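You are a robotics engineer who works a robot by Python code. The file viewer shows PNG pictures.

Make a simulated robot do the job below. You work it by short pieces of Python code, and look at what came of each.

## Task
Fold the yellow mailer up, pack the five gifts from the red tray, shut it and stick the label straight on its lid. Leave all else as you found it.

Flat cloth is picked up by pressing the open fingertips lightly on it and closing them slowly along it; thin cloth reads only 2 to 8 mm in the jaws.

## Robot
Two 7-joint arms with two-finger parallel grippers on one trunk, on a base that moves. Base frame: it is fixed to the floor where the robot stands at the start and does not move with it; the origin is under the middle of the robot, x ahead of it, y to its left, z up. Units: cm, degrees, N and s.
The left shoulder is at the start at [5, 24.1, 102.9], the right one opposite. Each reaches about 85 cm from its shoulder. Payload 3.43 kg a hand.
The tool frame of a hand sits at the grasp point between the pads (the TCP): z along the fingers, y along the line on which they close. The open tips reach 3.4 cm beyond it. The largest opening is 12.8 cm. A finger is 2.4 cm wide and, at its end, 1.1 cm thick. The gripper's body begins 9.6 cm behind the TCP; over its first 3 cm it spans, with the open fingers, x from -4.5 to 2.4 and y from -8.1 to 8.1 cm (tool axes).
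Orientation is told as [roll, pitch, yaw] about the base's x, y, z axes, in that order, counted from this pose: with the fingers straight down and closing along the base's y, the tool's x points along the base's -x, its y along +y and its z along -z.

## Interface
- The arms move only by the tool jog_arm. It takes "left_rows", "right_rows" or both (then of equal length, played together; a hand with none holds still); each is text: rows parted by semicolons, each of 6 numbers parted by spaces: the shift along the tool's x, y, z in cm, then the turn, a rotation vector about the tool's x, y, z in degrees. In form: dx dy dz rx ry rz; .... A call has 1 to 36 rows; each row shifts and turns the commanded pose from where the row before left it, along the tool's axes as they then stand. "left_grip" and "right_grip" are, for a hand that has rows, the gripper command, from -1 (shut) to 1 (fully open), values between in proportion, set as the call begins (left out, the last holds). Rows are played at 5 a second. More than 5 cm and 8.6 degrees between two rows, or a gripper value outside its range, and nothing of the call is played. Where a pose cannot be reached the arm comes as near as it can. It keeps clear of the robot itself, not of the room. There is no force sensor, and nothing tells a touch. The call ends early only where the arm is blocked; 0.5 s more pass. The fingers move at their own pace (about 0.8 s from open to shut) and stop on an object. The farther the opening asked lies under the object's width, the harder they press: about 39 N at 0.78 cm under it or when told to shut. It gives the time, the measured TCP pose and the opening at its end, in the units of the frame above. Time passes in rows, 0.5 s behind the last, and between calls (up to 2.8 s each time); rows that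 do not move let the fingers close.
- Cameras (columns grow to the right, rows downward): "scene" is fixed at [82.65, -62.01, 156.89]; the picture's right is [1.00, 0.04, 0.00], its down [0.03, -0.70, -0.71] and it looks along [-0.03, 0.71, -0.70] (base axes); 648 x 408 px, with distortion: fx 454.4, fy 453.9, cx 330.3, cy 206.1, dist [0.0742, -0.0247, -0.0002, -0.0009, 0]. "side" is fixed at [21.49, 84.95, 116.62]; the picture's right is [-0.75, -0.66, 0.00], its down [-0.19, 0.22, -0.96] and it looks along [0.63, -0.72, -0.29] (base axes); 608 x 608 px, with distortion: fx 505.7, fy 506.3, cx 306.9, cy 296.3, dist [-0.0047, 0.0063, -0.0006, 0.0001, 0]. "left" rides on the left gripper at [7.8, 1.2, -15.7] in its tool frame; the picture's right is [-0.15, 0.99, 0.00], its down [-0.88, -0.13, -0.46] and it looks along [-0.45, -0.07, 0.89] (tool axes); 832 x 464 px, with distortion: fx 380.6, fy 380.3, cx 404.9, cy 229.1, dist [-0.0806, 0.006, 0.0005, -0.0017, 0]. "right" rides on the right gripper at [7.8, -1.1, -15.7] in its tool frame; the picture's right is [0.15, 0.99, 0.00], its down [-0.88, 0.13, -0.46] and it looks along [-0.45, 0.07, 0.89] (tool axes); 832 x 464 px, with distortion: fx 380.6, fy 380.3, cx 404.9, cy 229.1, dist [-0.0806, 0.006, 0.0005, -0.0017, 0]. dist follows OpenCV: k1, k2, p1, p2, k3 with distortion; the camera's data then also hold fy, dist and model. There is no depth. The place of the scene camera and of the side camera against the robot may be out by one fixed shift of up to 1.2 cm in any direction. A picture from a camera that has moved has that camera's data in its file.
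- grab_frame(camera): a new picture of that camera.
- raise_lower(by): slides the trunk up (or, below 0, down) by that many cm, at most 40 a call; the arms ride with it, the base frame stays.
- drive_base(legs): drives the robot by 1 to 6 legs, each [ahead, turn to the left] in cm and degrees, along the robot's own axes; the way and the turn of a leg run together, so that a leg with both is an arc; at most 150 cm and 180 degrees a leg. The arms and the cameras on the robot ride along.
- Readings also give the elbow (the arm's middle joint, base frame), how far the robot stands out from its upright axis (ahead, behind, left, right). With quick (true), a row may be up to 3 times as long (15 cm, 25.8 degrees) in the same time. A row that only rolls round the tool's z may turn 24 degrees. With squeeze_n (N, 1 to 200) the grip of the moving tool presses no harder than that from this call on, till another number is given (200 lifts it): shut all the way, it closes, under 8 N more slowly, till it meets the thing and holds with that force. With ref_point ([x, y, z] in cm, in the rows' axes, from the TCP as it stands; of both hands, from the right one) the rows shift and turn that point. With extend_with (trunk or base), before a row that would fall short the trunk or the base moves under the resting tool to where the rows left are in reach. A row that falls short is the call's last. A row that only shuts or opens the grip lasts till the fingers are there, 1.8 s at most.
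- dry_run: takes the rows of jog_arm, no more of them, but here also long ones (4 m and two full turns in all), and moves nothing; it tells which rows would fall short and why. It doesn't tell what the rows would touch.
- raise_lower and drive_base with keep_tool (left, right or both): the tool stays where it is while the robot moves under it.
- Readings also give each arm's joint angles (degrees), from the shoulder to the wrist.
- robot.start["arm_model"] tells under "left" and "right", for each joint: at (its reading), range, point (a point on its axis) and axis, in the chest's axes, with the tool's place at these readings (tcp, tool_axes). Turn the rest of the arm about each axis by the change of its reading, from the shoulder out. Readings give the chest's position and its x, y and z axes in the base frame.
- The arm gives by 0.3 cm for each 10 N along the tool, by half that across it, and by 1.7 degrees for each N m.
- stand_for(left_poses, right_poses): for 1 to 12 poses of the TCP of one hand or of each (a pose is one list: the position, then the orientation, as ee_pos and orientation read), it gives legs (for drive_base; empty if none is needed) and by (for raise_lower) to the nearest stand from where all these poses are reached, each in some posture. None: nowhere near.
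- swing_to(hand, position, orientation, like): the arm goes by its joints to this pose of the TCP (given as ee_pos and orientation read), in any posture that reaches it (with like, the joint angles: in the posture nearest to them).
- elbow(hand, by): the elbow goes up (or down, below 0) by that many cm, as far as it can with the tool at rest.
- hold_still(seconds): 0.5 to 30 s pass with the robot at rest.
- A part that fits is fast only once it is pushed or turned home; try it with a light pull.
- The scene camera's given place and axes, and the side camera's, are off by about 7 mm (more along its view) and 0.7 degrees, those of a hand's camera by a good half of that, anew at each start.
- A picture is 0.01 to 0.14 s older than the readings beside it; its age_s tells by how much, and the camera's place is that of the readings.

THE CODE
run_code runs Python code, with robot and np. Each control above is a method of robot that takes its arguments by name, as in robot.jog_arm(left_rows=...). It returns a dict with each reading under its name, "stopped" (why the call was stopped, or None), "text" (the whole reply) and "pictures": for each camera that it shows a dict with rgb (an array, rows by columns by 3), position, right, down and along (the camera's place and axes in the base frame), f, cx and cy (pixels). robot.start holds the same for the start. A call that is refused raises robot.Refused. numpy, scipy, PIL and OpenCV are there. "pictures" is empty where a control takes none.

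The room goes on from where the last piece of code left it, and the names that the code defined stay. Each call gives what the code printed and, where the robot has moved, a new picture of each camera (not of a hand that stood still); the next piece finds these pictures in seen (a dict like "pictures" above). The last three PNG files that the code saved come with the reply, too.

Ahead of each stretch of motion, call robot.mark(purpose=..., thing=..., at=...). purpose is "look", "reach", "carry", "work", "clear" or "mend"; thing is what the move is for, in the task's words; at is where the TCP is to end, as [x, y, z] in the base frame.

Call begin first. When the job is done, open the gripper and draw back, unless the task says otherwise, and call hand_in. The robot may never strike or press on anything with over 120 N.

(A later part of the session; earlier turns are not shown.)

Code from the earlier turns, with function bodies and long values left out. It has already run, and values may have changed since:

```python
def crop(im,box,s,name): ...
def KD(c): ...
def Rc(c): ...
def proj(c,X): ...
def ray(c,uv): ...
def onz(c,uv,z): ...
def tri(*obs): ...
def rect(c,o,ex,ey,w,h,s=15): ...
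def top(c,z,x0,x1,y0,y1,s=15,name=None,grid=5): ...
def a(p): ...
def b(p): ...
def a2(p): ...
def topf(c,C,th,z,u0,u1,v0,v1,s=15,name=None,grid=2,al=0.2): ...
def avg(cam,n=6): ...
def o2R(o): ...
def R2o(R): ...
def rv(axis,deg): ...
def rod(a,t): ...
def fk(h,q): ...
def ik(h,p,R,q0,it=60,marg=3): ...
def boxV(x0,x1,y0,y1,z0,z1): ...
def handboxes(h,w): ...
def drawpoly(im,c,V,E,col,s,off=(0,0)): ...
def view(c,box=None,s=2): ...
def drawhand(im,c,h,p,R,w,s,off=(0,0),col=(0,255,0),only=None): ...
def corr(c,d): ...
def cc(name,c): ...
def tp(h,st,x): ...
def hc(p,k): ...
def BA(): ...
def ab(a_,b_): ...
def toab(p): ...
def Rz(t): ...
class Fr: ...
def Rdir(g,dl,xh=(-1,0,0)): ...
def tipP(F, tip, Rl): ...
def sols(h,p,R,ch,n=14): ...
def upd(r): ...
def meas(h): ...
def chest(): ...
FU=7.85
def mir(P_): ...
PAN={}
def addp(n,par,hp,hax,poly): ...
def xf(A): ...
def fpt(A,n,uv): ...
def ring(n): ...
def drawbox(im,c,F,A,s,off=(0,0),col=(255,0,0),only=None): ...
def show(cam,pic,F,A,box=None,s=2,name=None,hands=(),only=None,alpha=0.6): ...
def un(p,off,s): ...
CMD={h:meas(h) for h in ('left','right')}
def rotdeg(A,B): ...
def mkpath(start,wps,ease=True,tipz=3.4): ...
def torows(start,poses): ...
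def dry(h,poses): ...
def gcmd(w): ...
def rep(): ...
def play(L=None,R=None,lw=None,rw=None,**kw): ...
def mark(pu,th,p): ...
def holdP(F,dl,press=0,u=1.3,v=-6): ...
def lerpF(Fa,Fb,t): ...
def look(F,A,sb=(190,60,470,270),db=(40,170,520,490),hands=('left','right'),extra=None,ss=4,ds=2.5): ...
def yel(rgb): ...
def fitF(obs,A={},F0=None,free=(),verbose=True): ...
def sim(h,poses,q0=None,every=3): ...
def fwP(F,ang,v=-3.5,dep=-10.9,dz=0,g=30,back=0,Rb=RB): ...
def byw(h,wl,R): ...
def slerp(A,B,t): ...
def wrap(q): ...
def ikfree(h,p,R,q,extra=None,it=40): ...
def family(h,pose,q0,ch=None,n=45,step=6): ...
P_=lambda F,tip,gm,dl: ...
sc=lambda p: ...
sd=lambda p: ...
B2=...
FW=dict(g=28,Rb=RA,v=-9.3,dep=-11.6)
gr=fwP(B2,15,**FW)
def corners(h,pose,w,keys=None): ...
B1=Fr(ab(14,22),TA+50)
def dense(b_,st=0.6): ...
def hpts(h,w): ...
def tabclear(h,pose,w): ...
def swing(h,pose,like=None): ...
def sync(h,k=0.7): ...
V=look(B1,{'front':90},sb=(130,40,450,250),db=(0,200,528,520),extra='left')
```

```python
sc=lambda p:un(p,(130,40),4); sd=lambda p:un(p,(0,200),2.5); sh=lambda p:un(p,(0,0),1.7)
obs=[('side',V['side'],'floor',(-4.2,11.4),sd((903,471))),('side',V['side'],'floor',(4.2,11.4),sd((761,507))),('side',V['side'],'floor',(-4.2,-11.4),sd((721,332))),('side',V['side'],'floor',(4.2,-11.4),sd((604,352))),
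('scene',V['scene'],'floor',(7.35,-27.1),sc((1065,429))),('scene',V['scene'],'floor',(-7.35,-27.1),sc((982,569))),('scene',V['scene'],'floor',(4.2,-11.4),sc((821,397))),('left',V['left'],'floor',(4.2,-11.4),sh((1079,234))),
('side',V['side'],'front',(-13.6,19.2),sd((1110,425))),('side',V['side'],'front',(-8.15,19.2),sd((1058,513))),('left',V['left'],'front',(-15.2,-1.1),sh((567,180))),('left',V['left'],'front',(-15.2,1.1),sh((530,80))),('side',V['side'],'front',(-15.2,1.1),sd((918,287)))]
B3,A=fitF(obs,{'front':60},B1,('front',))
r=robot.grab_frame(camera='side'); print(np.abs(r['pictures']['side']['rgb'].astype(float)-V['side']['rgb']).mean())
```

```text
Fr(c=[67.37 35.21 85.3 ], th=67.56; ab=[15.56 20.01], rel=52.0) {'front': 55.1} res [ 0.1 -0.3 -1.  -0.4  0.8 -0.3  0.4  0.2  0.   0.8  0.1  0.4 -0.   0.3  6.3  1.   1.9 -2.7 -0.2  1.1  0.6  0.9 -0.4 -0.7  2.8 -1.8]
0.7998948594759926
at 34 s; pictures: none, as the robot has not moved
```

```python
from scipy.spatial import cKDTree
TH=0.27
def polyd(Pq,V):
    V=V[:,:2]; A_=V; B_=np.roll(V,-1,0); d=np.full(len(Pq),1e9); ins=np.zeros(len(Pq),bool)
    for a_,b_ in zip(A_,B_):
        e=b_-a_; t=np.clip(((Pq-a_)@e)/(e@e),0,1); d=np.minimum(d,np.linalg.norm(Pq-a_-t[:,None]*e,axis=1))
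        if abs(e[1])>1e-9: ins^=((a_[1]>Pq[:,1])!=(b_[1]>Pq[:,1]))&(Pq[:,0]<a_[0]+(Pq[:,1]-a_[1])*e[0]/e[1])
    return np.where(ins,0,d)
def hw(h,pose,w):
    D=hpts(h,w); return np.vstack(list(D.values()))@pose[1].T+pose[0],np.concatenate([[n]*len(x) for n,x in D.items()])
def boxclear(h,pose,w,F,A,thr=1.0,skip=()):
    X,nm=hw(h,pose,w); X=F.l(X); out={}
    for n,(R_,t) in xf(A).items():
        if n in skip: continue
        Y=(X-t)@R_; m=np.abs(Y[:,2]+TH/2)<thr+TH
        if not m.any(): continue
        d=np.hypot(polyd(Y[m,:2],PAN[n]['V']),np.maximum(np.abs(Y[m,2]+TH/2)-TH/2,0)); i=d.argmin()
        if d[i]<thr: out[n]=(round(float(d[i]),1),str(nm[m][i]))
    return out
def hhclear(pl,wl,pr,wr):
    X,n1=hw('left',pl,wl); Y,n2=hw('right',pr,wr); d,j=cKDTree(Y).query(X[::3]); i=d.argmin(); return round(float(d[i]),1),str(n1[::3][i]),str(n2[j[i]])
def touch(F,A,n,uv,Rl,side=-1,gap=0,w=0,finger=0):
    """hand pose whose fingertip just touches face `side` (-1: printed underside) of panel n at uv"""
    R_,t=xf(A)[n]; c=R_@np.r_[uv,(-TH-gap) if side<0 else gap]+t; nrm=R_[:,2]*side
    dl=-(Rl.T@nrm); hy=1.1 if finger==0 else 0.55; yc=finger*(w/2+.55)
    s=np.array([1.1*np.tanh(dl[0]*12),yc+(hy-.1)*np.tanh(dl[1]*12),0])
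    return tipP(F,c-Rl@s,Rl)
def hold(F,u,v,dl,press,g=0,xh=(-1,0,0)):
    Rl=Rdir(g,dl,xh); dn=Rl.T@np.array([0,0,-1.]); return tipP(F,[u,v,1.12*abs(dn[0])+1.0*abs(dn[1])-press],Rl)
RU=lambda g,dl:Rdir(g,dl,(np.sin(np.radians(g))*0-np.cos(np.radians(g)),np.sin(np.radians(g)),-0.01))  # camera under the hand
Rl=RU(90,64)
sync('left',0.5)
cur=CMD['left']
pl=mkpath(cur,[(cur[0]+[0,0,4.5],cur[1],2.2),(*tipP(B3,[-14.8,6,8.5],Rl),3),(*tipP(B3,[-14.8,8,5],Rl),2)])
pr=[CMD['right']]*3+mkpath(CMD['right'],[(*hold(B3,0,-8,65,-11),3),(*hold(B3,2.8,-5,65,-4),3),(*hold(B3,2.8,-5,65,-0.8),1.6),(*hold(B3,2.8,-5,65,0.35),0.6)])
print(len(pl),len(pr))
for i in range(0,len(pr),2):
    l=pl[min(i,len(pl)-1)]; print(i,hhclear(l,3,pr[i],3),boxclear('left',l,7 if i<4 else 0,B3,A),boxclear('right',pr[i],0,B3,A))
pp=mkpath(pl[-1],[(*touch(B3,{'front':t},'front',(-13.7,8),Rl),1.3) for t in (75,90,105,120,135,148)])
for t in (75,90,120,148):
    l=touch(B3,{'front':t},'front',(-13.7,8),Rl); print(t,B3.l(l[0]+3.4*l[1][:,2]),hhclear(l,0,pr[-1],0),boxclear('left',l,0,B3,{'front':t}),boxclear('right',pr[-1],0,B3,{'front':t}))
dry('left',pl+pp); dry('right',pr)
```

```text
11 19
0 (11.3, 'body', 'body') {} {}
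2 (10.3, 'body', 'body') {} {}
4 (10.3, 'body', 'body') {} {}
6 (11.0, 'plug', 'body') {} {}
8 (12.9, 'plug', 'body') {} {}
10 (13.4, 'plug', 'body') {} {}
12 (12.0, 'plug', 'body') {} {}
14 (10.4, 'body', 'body') {} {}
16 (10.4, 'finp', 'body') {} {'floor': (0.5, 'tipp')}
18 (10.1, 'finp', 'body') {} {'floor': (0.0, 'tipp')}
75 [-10.62   8.87   5.16] (9.4, 'tipp', 'body') {'front': (0.0, 'tipp'), 'feL': (0.6, 'tipp')} {'floor': (0.0, 'tipp')}
90 [-9.12  8.    5.85] (7.7, 'tipp', 'body') {'front': (0.0, 'tipp')} {'floor': (0.0, 'tipp')}
120 [-6.16  7.02  5.68] (6.2, 'tipp', 'body') {'front': (0.0, 'tipp')} {'floor': (0.0, 'tipp')}
148 [-4.03  7.01  3.81] (7.0, 'finm', 'body') {'front': (0.0, 'tipp')} {'floor': (0.0, 'tipp')}
every row is in reach
right hand would fall short: row 13, 14, 15, 16 (row 13: the arm would meet the other arm; short by 2.6 cm and 0.0 degrees; the last pose is in reach with the trunk moved by -5.0 cm; with extend_with the robot looks for a place from which the rows are in reach)
at 34 s; pictures: scene, side
```

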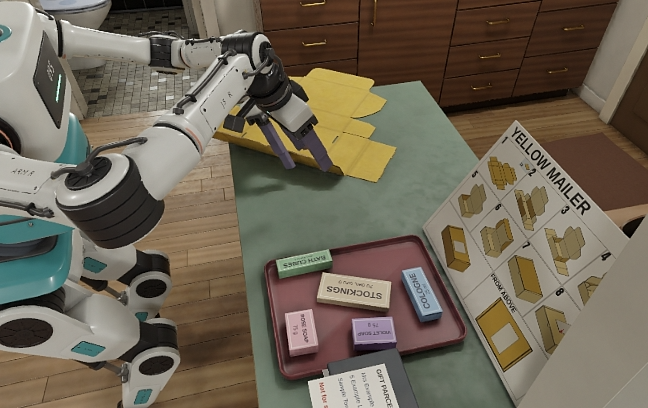

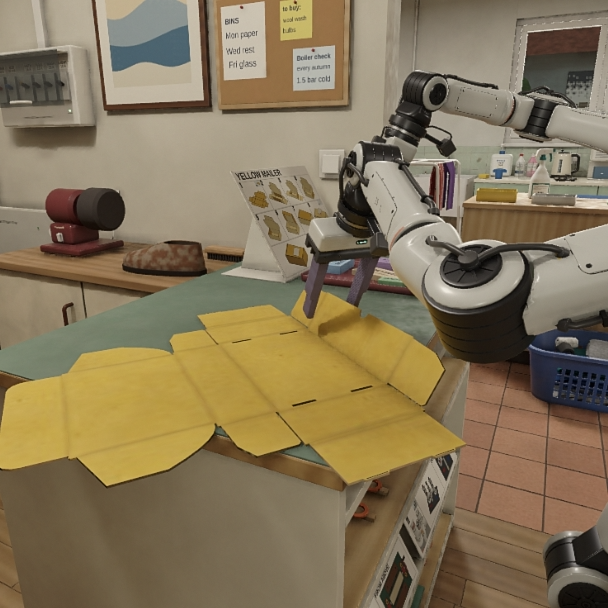

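```python
def touch(F,A,n,uv,Rl,side=-1,gap=0,w=0,finger=0,keep=True):
    R_,t=xf(A)[n]; c=R_@np.r_[uv,(-TH-gap) if side<0 else gap]+t; nrm=R_[:,2]*side
    dl=-(Rl.T@nrm); hy=1.1 if finger==0 else 0.55; yc=finger*(w/2+.55)
    s=Rl@np.array([1.12*np.tanh(dl[0]*12),(hy-.08)*np.tanh(dl[1]*12),0])
    if keep: ax=R_@PAN[n]['ax']; s=s-ax*(s@ax)
    return tipP(F,c-s-Rl[:,1]*yc,Rl)
def dry2(L,R):
    n=max(len(L),len(R)); L=list(L)+[L[-1]]*(n-len(L)); R=list(R)+[R[-1]]*(n-len(R)); step=max(1,int(np.ceil(n/36)))
    r=robot.dry_run(left_rows=torows(CMD['left'],L[::-1][::step][::-1]),right_rows=torows(CMD['right'],R[::-1][::step][::-1])); print(r['text']); return r['text'].startswith('every')
pp=mkpath(pl[-1],[(*touch(B3,{'front':t},'front',(-13.7,8),Rl),1.2) for t in (75,90,105,120,135,146)])
ok=dry2(pl+[pl[-1]]*(len(pr)-len(pl))+pp,pr)
if ok:
    mark('reach','yellow mailer',pr[-1][0])
    play(L=pl[:3],R=pr[:3]) if False else None
    play(L=pl,R=pr,rw=0)
    V=look(B3,A,sb=(130,40,450,250),db=(0,200,528,520),extra='right')
```

```text
every row is in reach
["left joints allow a turn about the tool's z of: [220.0, -150.0]", "right joints allow a turn about the tool's z of: [160.0, -170.0]"]
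left meas [52.9  25.16 93.16] dev [-0.05  0.   -0.2 ] rot [-0.08  0.03 -0.21] w 6.96 q [ 59.  29. -56. 125.  59. -98.  35.] elb [29.55, 51.66, 100.4]
right meas [72.63 34.59 88.83] dev [0.12 0.02 0.33] rot [ 0.09 -0.04  0.14] w 0.0 q [ 88.   2. -95.  52.  89. -60.   5.] elb [57.89, -2.41, 112.66]
t 37.7 chest z 114.1
at 38 s; pictures: scene, right, left, side, c1.png, c2.png, c3.png
```

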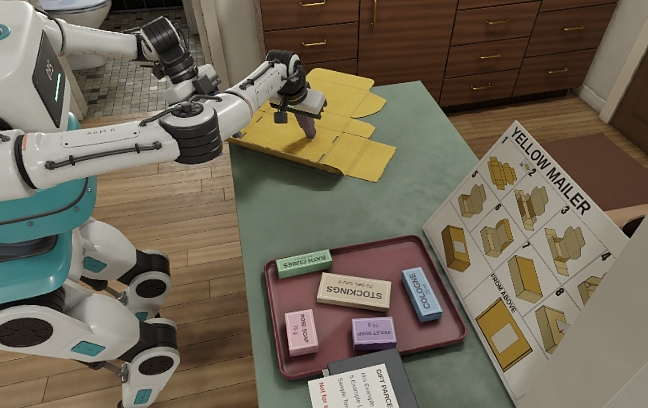

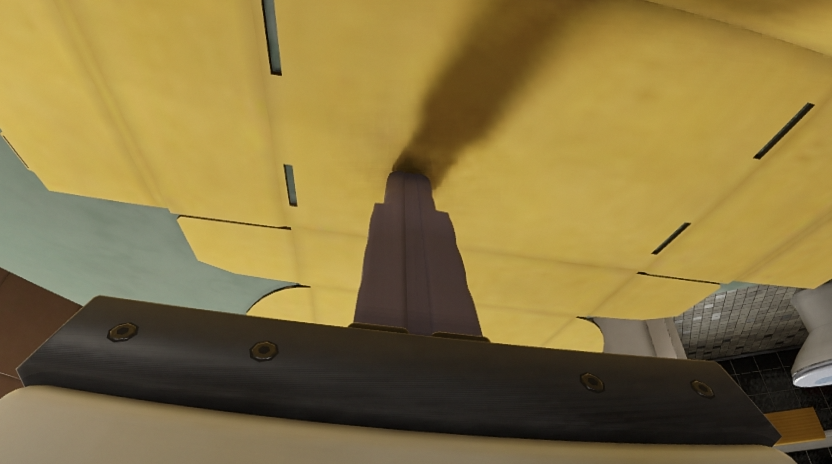

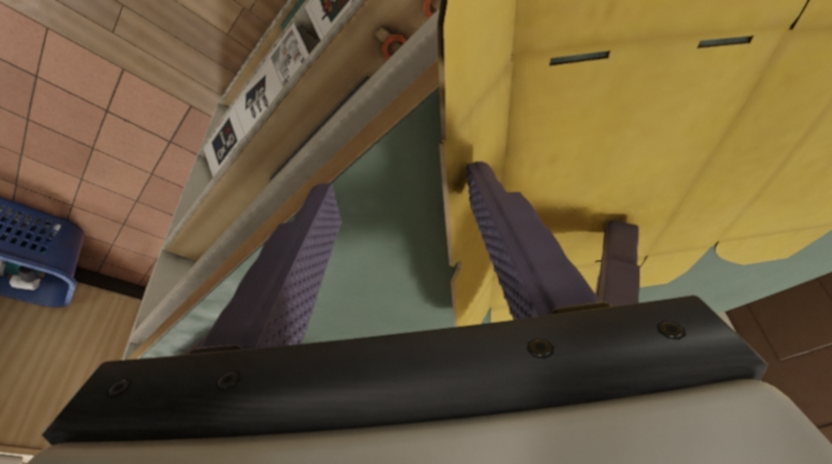

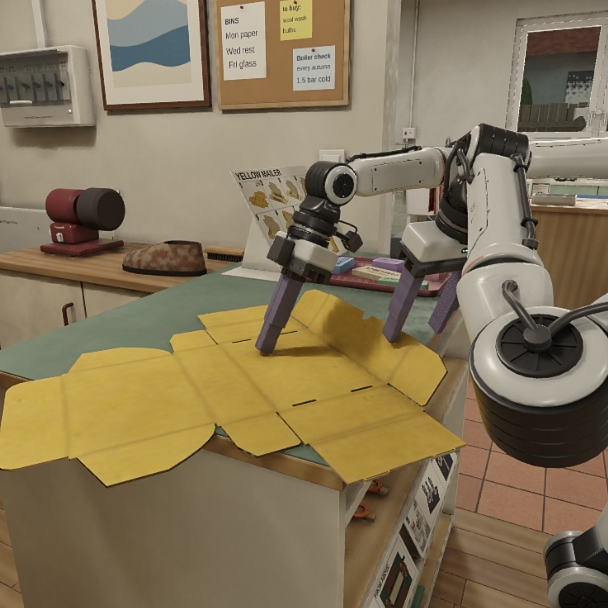

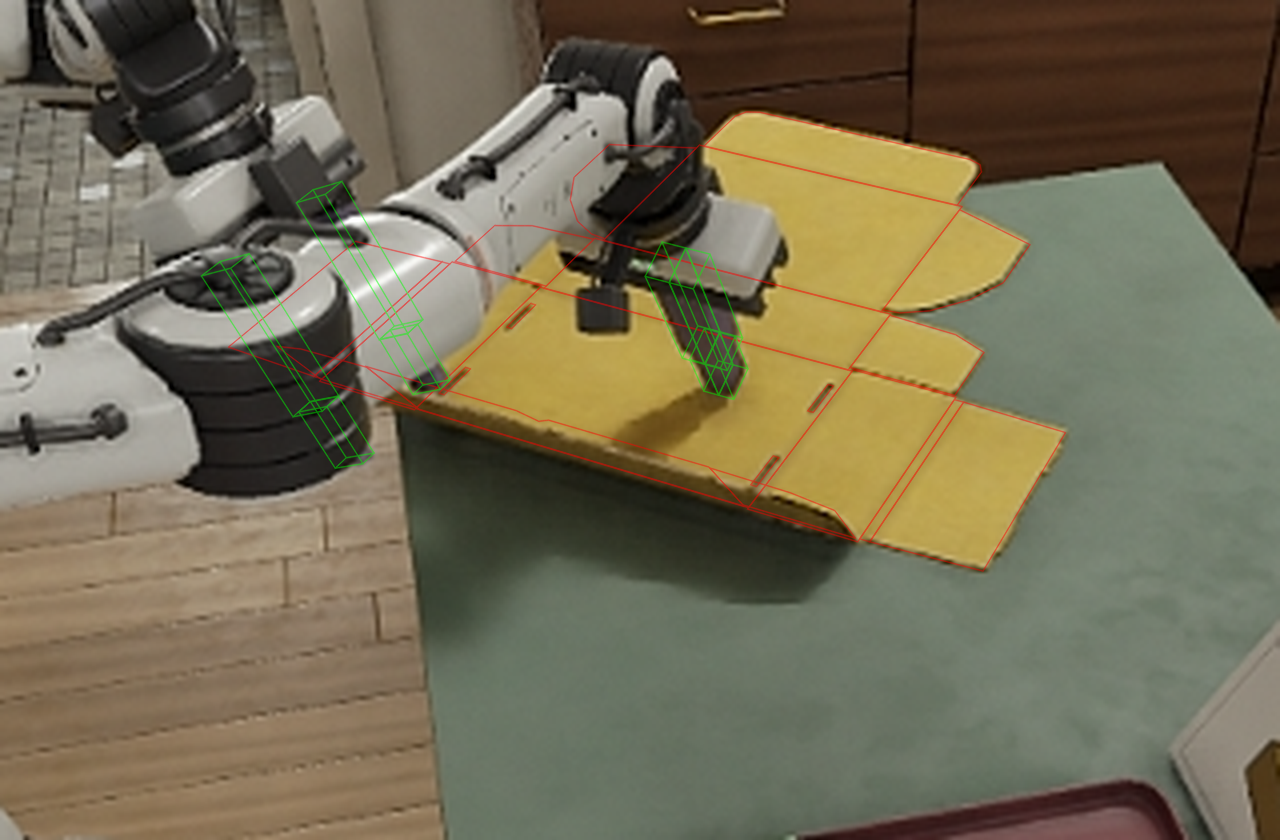

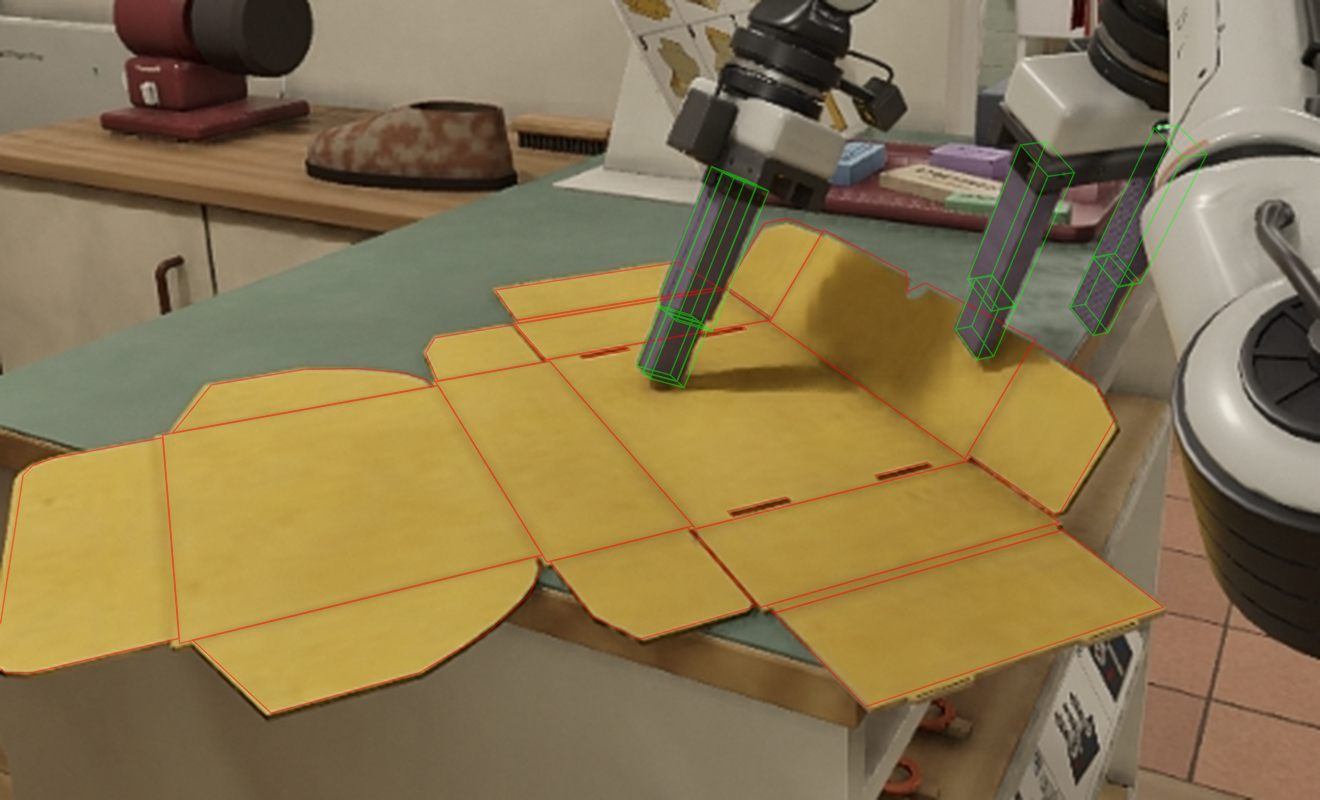

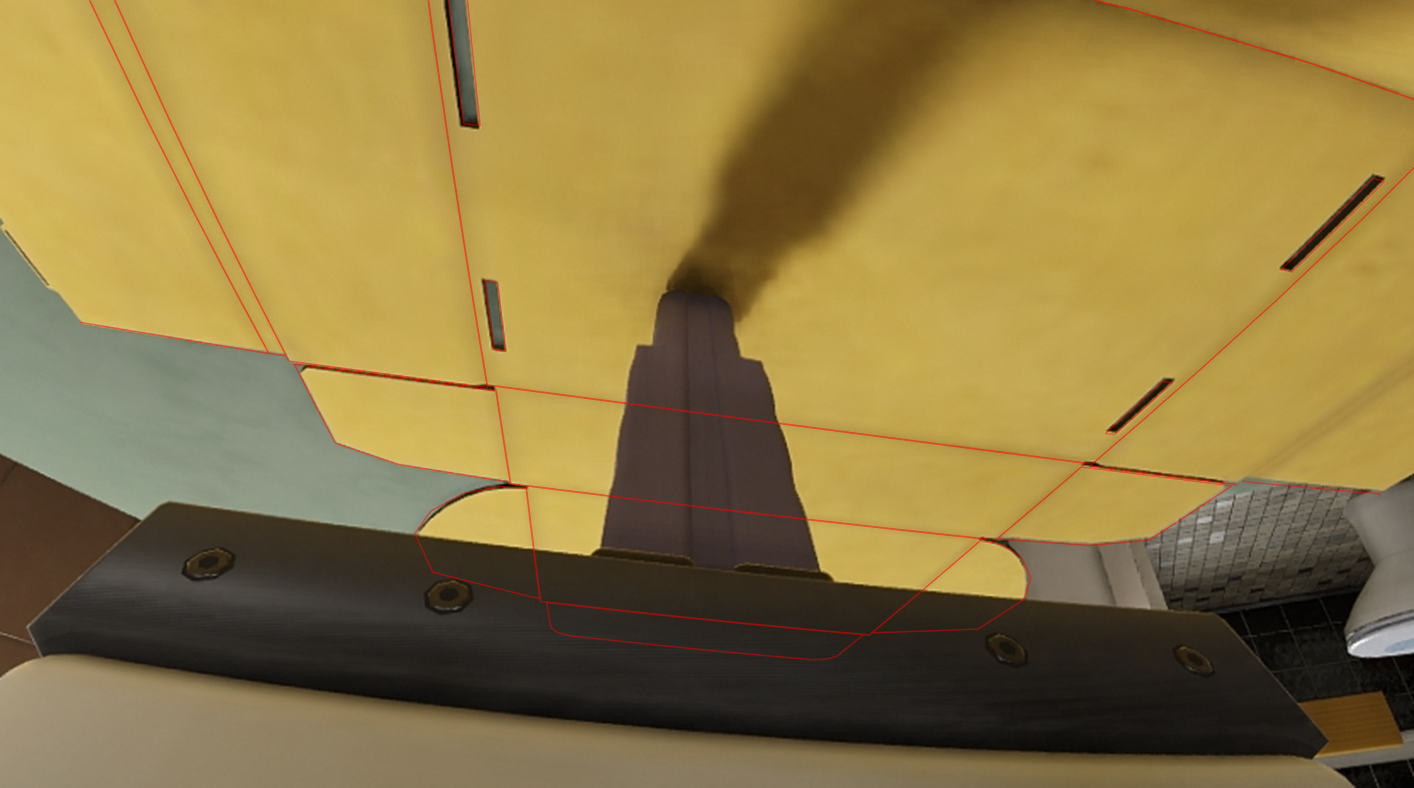

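```python
fw=lambda t,v=8:touch(B3,{'front':t},'front',(-13.7,v),Rl,w=7,finger=-1)
pp=mkpath(CMD['left'],[(*fw(60),2)]+[(*fw(t),1.2) for t in (75,90,105,120,135,146)])
for t in (60,90,120,146): print(t,hhclear(fw(t),7,CMD['right'],0),boxclear('left',fw(t),7,B3,{'front':t}))
mark('work','yellow mailer front wall',pp[-1][0])
play(L=pp)
Va={k:robot.grab_frame(camera=k)['pictures'][k] for k in ('side','left','right')}
show('side',Va['side'],B3,{'front':146},(100,220,500,520),3,'d1.png',alpha=.5)
show('right',Va['right'],B3,{'front':146},None,1.7,'d2.png',alpha=.5)
```

```text
60 (7.7, 'tipp', 'body') {'front': (0.0, 'tipm')}
90 (7.7, 'tipp', 'body') {'front': (0.0, 'tipm')}
120 (7.1, 'tipm', 'body') {'front': (0.0, 'tipm')}
146 (7.9, 'finm', 'body') {'front': (0.0, 'tipm')}
["left joints allow a turn about the tool's z of: [180.0, -180.0]"]
left meas [58.91 39.1  92.54] dev [ 0.15 -0.13  0.2 ] rot [-0.45 -0.14 -0.24] w 7.02 q [ 58.  41. -48. 106.  68. -88.   8.] elb [24.32, 55.91, 102.18]
right meas [72.65 34.76 88.92] dev [0.14 0.19 0.42] rot [ 0.12 -0.24  0.05] w 0.0 q [ 88.   2. -95.  52.  89. -60.   5.] elb [57.61, -2.16, 112.79]
t 40.7 chest z 114.09
at 41 s; pictures: scene, left, side, d1.png, d2.png
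```

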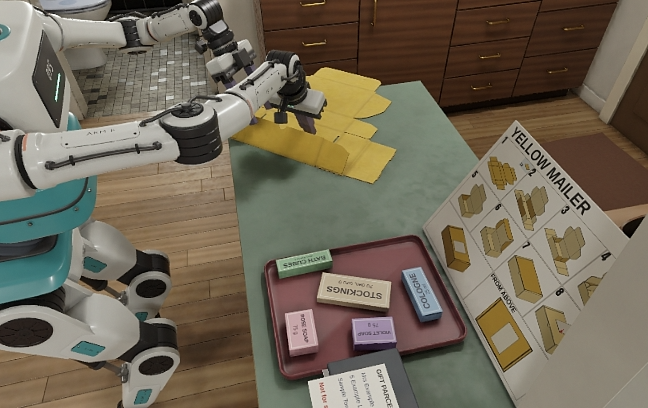

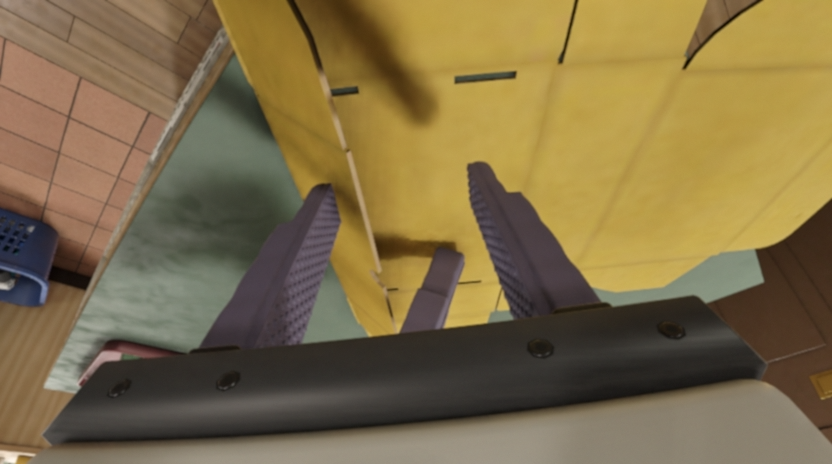

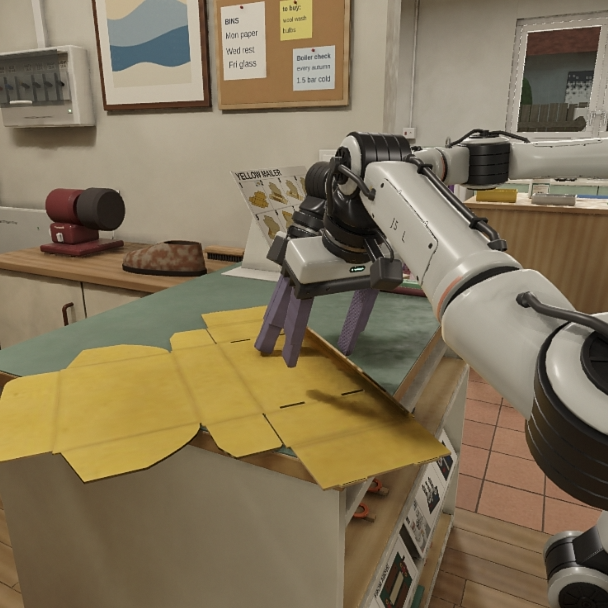

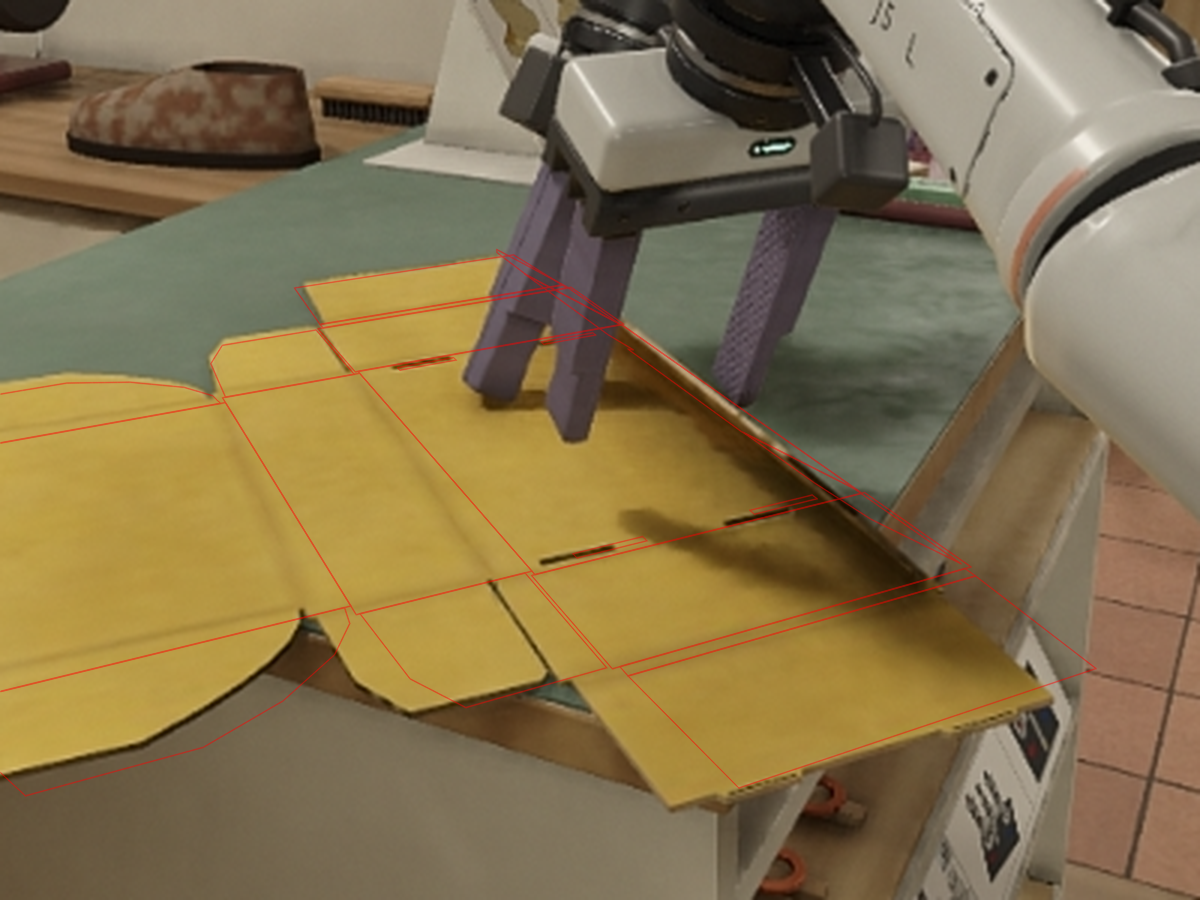

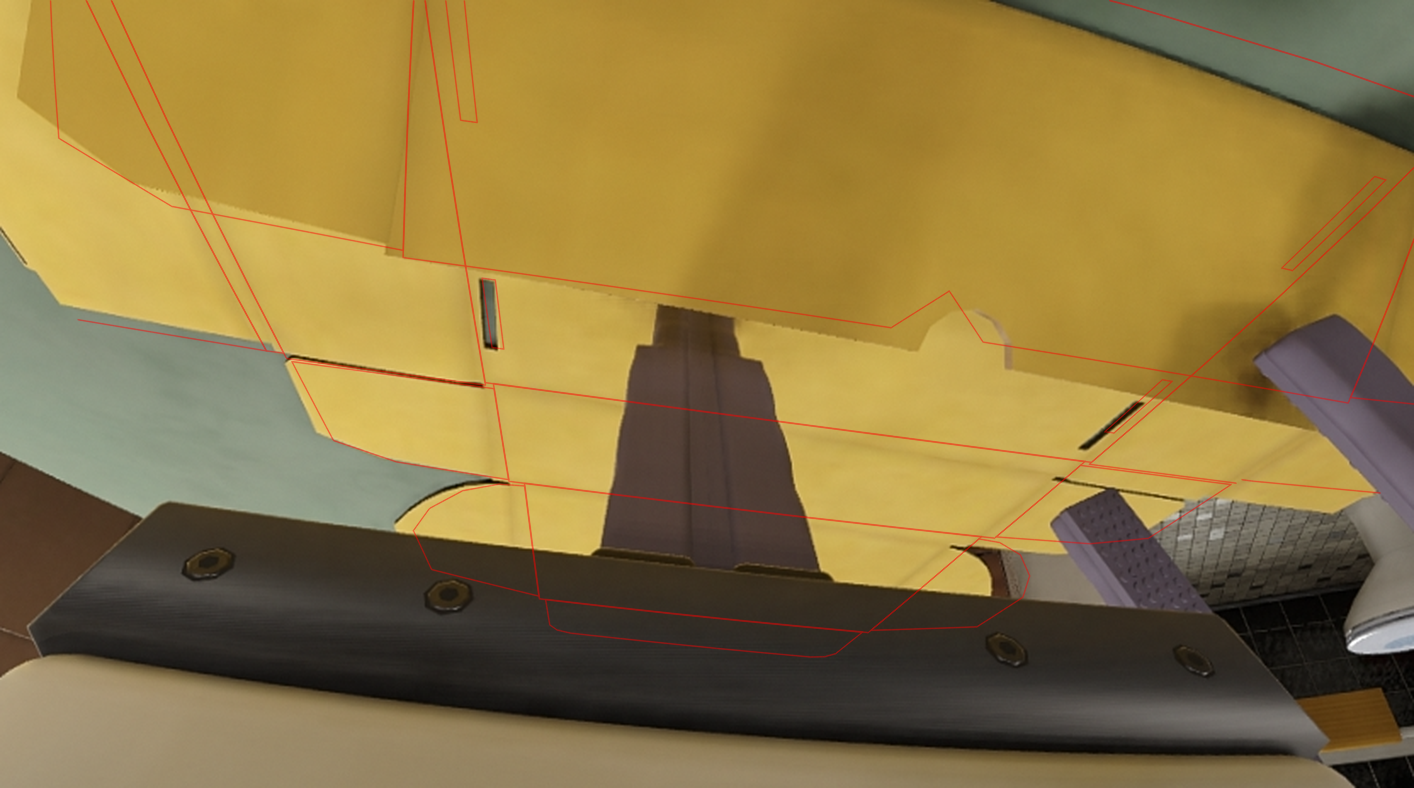

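```python
sd=lambda p:un(p,(100,220),3)
obs=[('side',Va['side'],'floor',(-4.2,11.4),sd((757,517))),('side',Va['side'],'floor',(4.2,11.4),sd((577,555))),('side',Va['side'],'floor',(4.2,-11.4),sd((427,361))),
('right',Va['right'],'floor',(4.2,-11.4),sh((489,315))),('right',Va['right'],'floor',(4.2,11.4),sh((1111,426))),
('right',Va['right'],'front',(-15.2,-1.1,-TH),sh((918,350))),('right',Va['right'],'front',(-15.2,1.1,-TH),sh((1005,368))),('right',Va['right'],'front',(-15.2,-11.7,-TH),sh((385,254))),('left',Va['left'],'floor',(4.2,11.4),(485,77)),('left',Va['left'],'front',(-15.2,11.7),(350,150))]
B4,A=fitF(obs,{'front':140},B3,('front',))
p,R=meas('left'); print(B4.l(p+R@[0,-3.5,3.4]),B4.l(p+R@[1.2,-3.5,3.4]))
```

```text
Fr(c=[67.47 35.71 85.3 ], th=64.29; ab=[15.79 19.56], rel=48.7) {'front': 137.4} res [ 2.7 -1.3  2.2 -1.1  0.4  0.3 -1.2 -2.4  1.8 -0.8 -0.7  1.4  3.5  1.7  1.   0.3 -0.3  3.2  5.6  1.7]
[-4.09  7.5   4.21] [-4.15  8.57  3.68]
at 41 s; pictures: none, as the robot has not moved
```

```python
Rl4=B4.R.T@CMD['left'][1]
fw=lambda t,r=5.4,v=7.5:touch(B4,{'front':t},'front',(-FU-r,v),Rl4,w=7,finger=-1)
pp=mkpath(CMD['left'],[(*fw(145),0.5),(*fw(152),0.5)])
pr=mkpath(CMD['right'],[(CMD['right'][0]+[0,0,-0.22],CMD['right'][1],0.2)])
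play(L=pp,R=pr)
Va={k:robot.grab_frame(camera=k)['pictures'][k] for k in ('side','left','right')}
show('right',Va['right'],B4,{'front':150},None,1.7,'d2.png',alpha=.5)
pp=mkpath(CMD['left'],[(*fw(t),1.6) for t in (135,120,105,90,75)]+[(*fw(62,6.2),1.6)])
play(L=pp)
V={k:robot.grab_frame(camera=k)['pictures'][k] for k in ('side','left','right','scene')}
show('side',V['side'],B4,{'front':85},(100,220,500,520),3,'d1.png',alpha=.5)
show('left',V['left'],B4,{'front':85},None,1.7,'d3.png',alpha=.5)
```

```text
["left joints allow a turn about the tool's z of: [180.0, -190.0]", "right joints allow a turn about the tool's z of: [160.0, -170.0]"]
left meas [59.21 39.63 92.15] dev [-0.1  -0.38  0.53] rot [-0.82  0.13 -0.76] w 7.04 q [ 58.  41. -48. 104.  68. -87.   6.] elb [24.54, 55.9, 102.29]
right meas [72.64 34.71 88.91] dev [0.13 0.14 0.63] rot [ 0.17 -0.37  0.01] w 0.0 q [ 88.   2. -95.  52.  89. -60.   5.] elb [57.61, -2.16, 112.79]
t 41.7 chest z 114.06
["left joints allow a turn about the tool's z of: [200.0, -160.0]"]
left meas [55.88 32.81 93.26] dev [-0.   -0.08  0.05] rot [ 0.   -0.   -0.16] w 6.97 q [ 58.  37. -51. 117.  64. -92.  20.] elb [25.85, 54.55, 101.17]
right meas [72.66 34.71 88.91] dev [0.15 0.14 0.63] rot [ 0.15 -0.16  0.09] w 0.0 q [ 88.   2. -95.  52.  89. -60.   5.] elb [57.61, -2.16, 112.79]
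t 44.1 chest z 114.04
at 44 s; pictures: scene, left, side, d2.png, d1.png, d3.png
```

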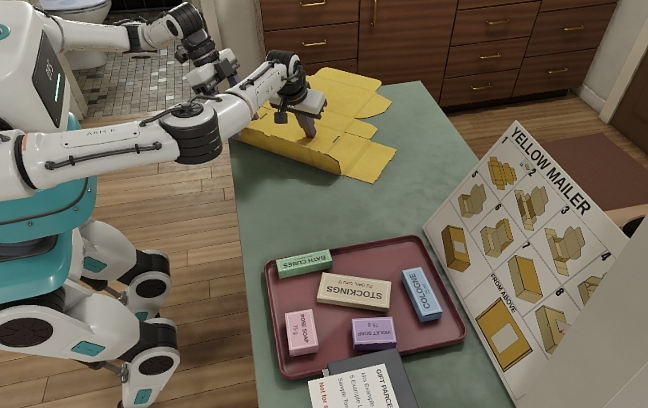

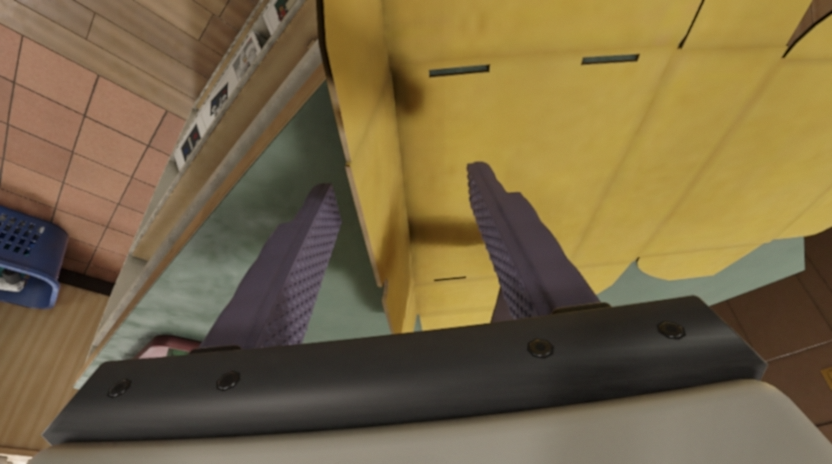

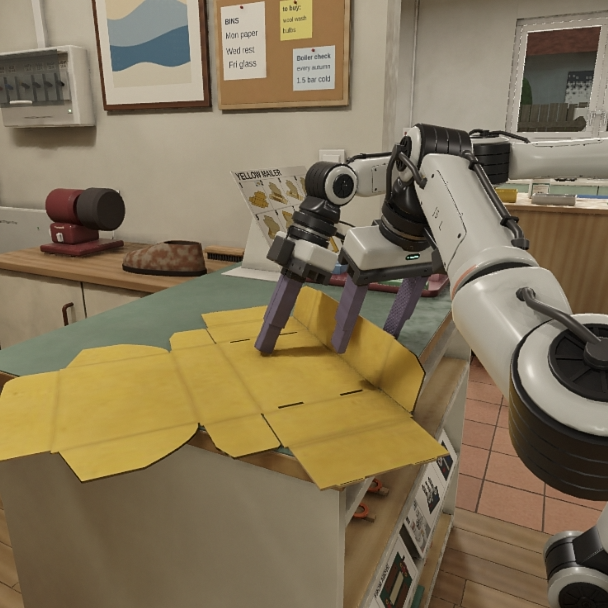

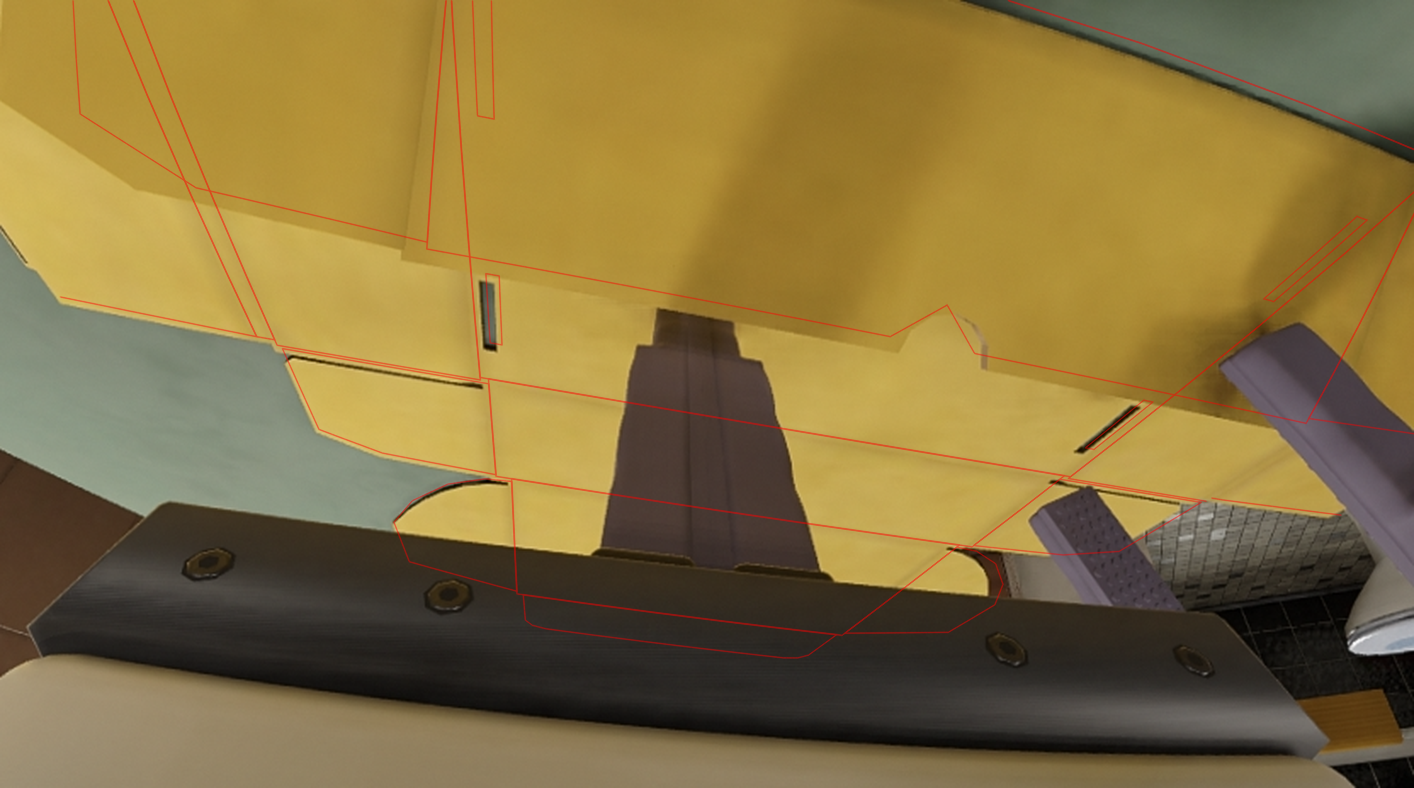

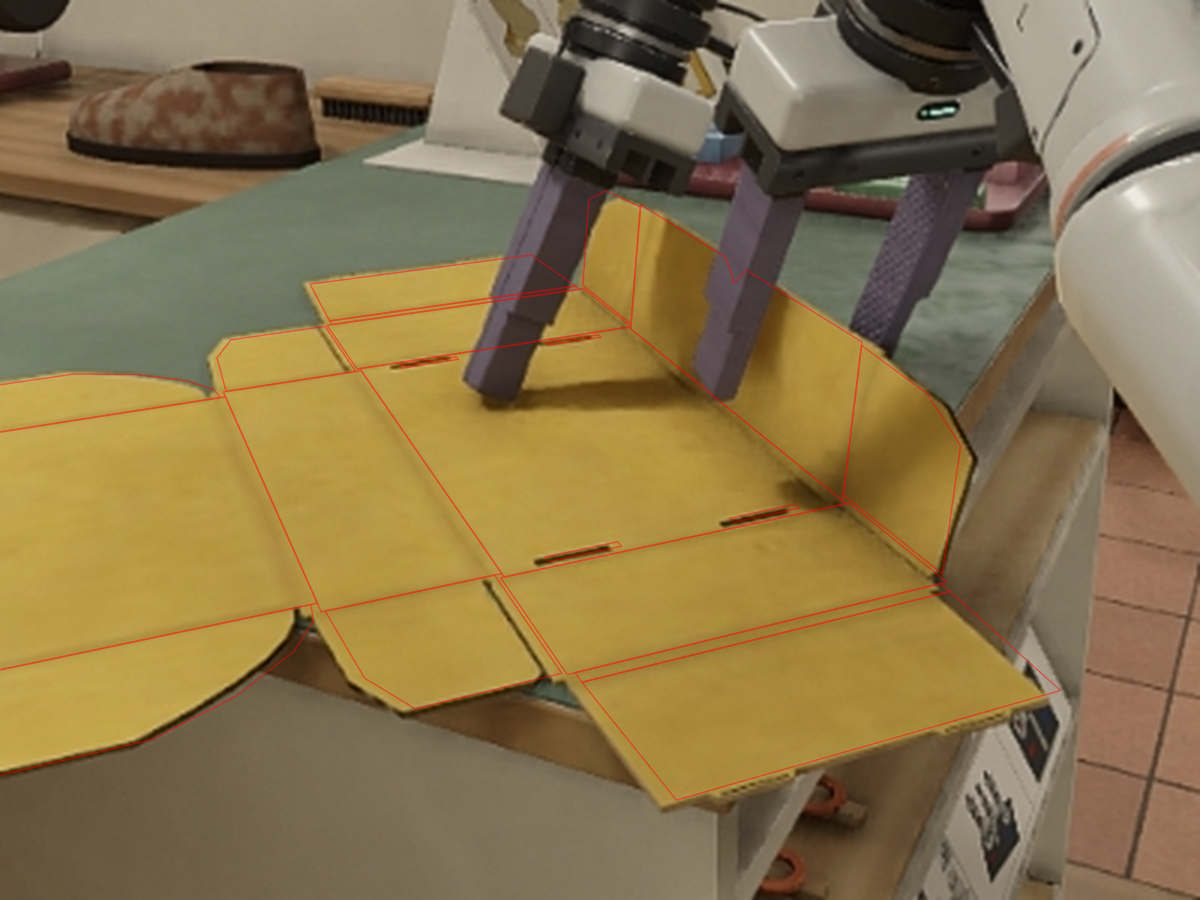

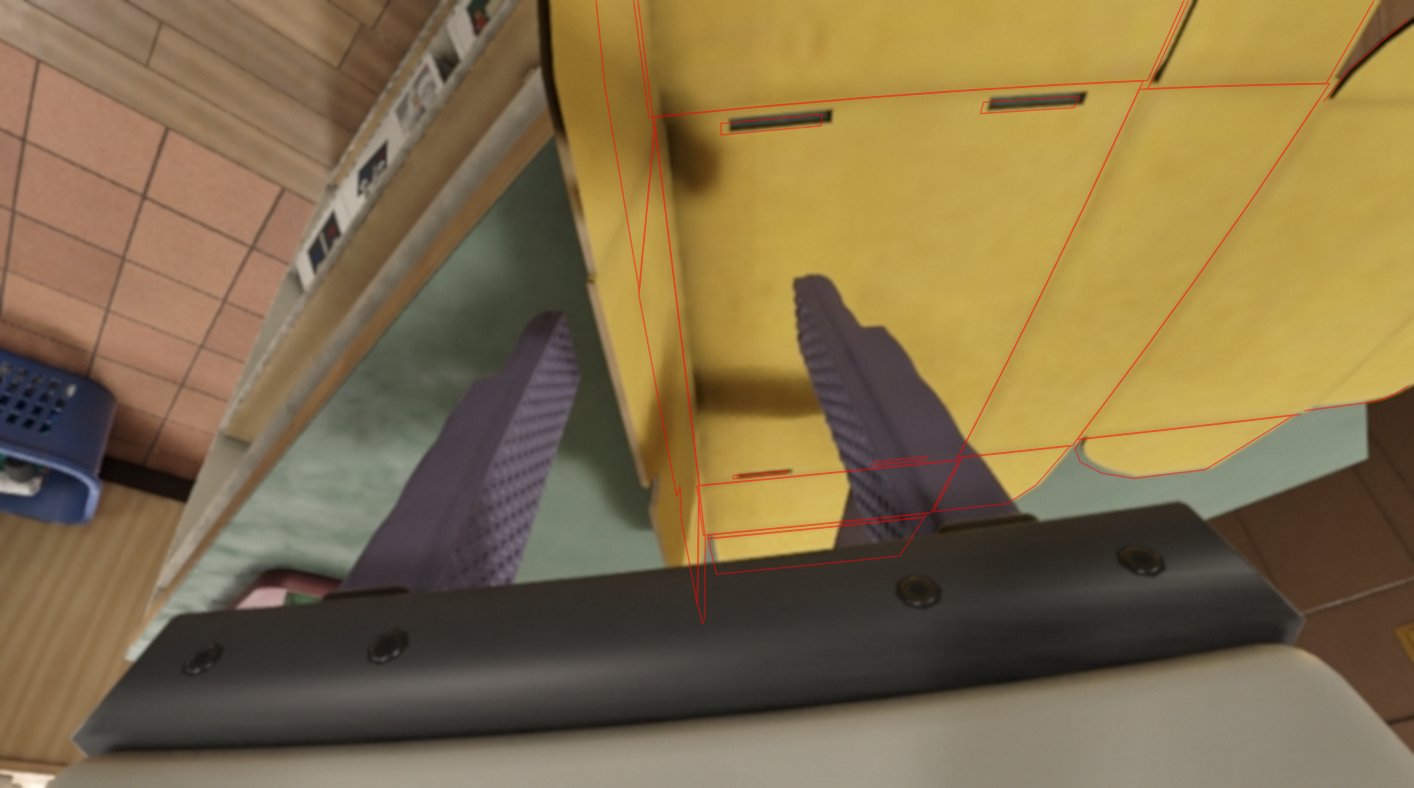

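```python
obs=[('side',V['side'],'floor',(-4.2,11.4),sd((754,517))),('side',V['side'],'floor',(4.2,11.4),sd((573,555))),('side',V['side'],'floor',(4.2,-11.4),sd((423,362))),
('left',V['left'],'floor',(-4.2,11.4),sh((780,121))),('left',V['left'],'floor',(4.2,11.4),sh((1036,101))),('left',V['left'],'floor',(-4.2,-11.4),sh((765,474))),('right',V['right'],'floor',(4.2,-11.4),sh((489,315))),
('left',V['left'],'front',(-15.2,11.7),sh((596,282))),('side',V['side'],'front',(-13.6,19.2),sd((974,461))),('left',V['left'],'front',(-15.2,1.1),sh((649,483)))]
B4,A=fitF(obs,{'front':80},B4,('front',))
obs2=obs[:7]+[('right',Va['right'],'front',(-15.2,-1.1,-TH),sh((900,351))),('right',Va['right'],'front',(-15.2,1.1,-TH),sh((985,369))),('right',Va['right'],'front',(-15.2,-11.7,-TH),sh((402,259)))]
fitF(obs2,{'front':140},B4,('front',))
crop(V['left']['rgb'],(300,0,720,260),3.5,'c1.png'); crop(Va['side']['rgb'],(280,320,470,500),6,'c2.png'); crop(V['side']['rgb'],(280,320,470,500),6,'c3.png')
```

```text
Fr(c=[67.54 35.97 85.3 ], th=63.94; ab=[15.93 19.32], rel=48.3) {'front': 74.4} res [ 1.7 -0.5  1.1 -0.5  0.7  0.2  1.  -1.   2.4  0.3 -1.3 -0.2  0.4  0.4  0.4  3.3  0.6 -4.4 -0.9  4.9]
Fr(c=[67.59 35.88 85.3 ], th=64.03; ab=[15.96 19.42], rel=48.4) {'front': 145.1} res [ 1.8 -0.9  1.4 -0.9  0.7 -0.  -0.3  0.7  0.7  1.7 -1.7  0.2 -1.1 -0.3 -0.7  0.8  0.8  0.5  5.9  0.5]
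at 44 s; pictures: c1.png, c2.png, c3.png
```

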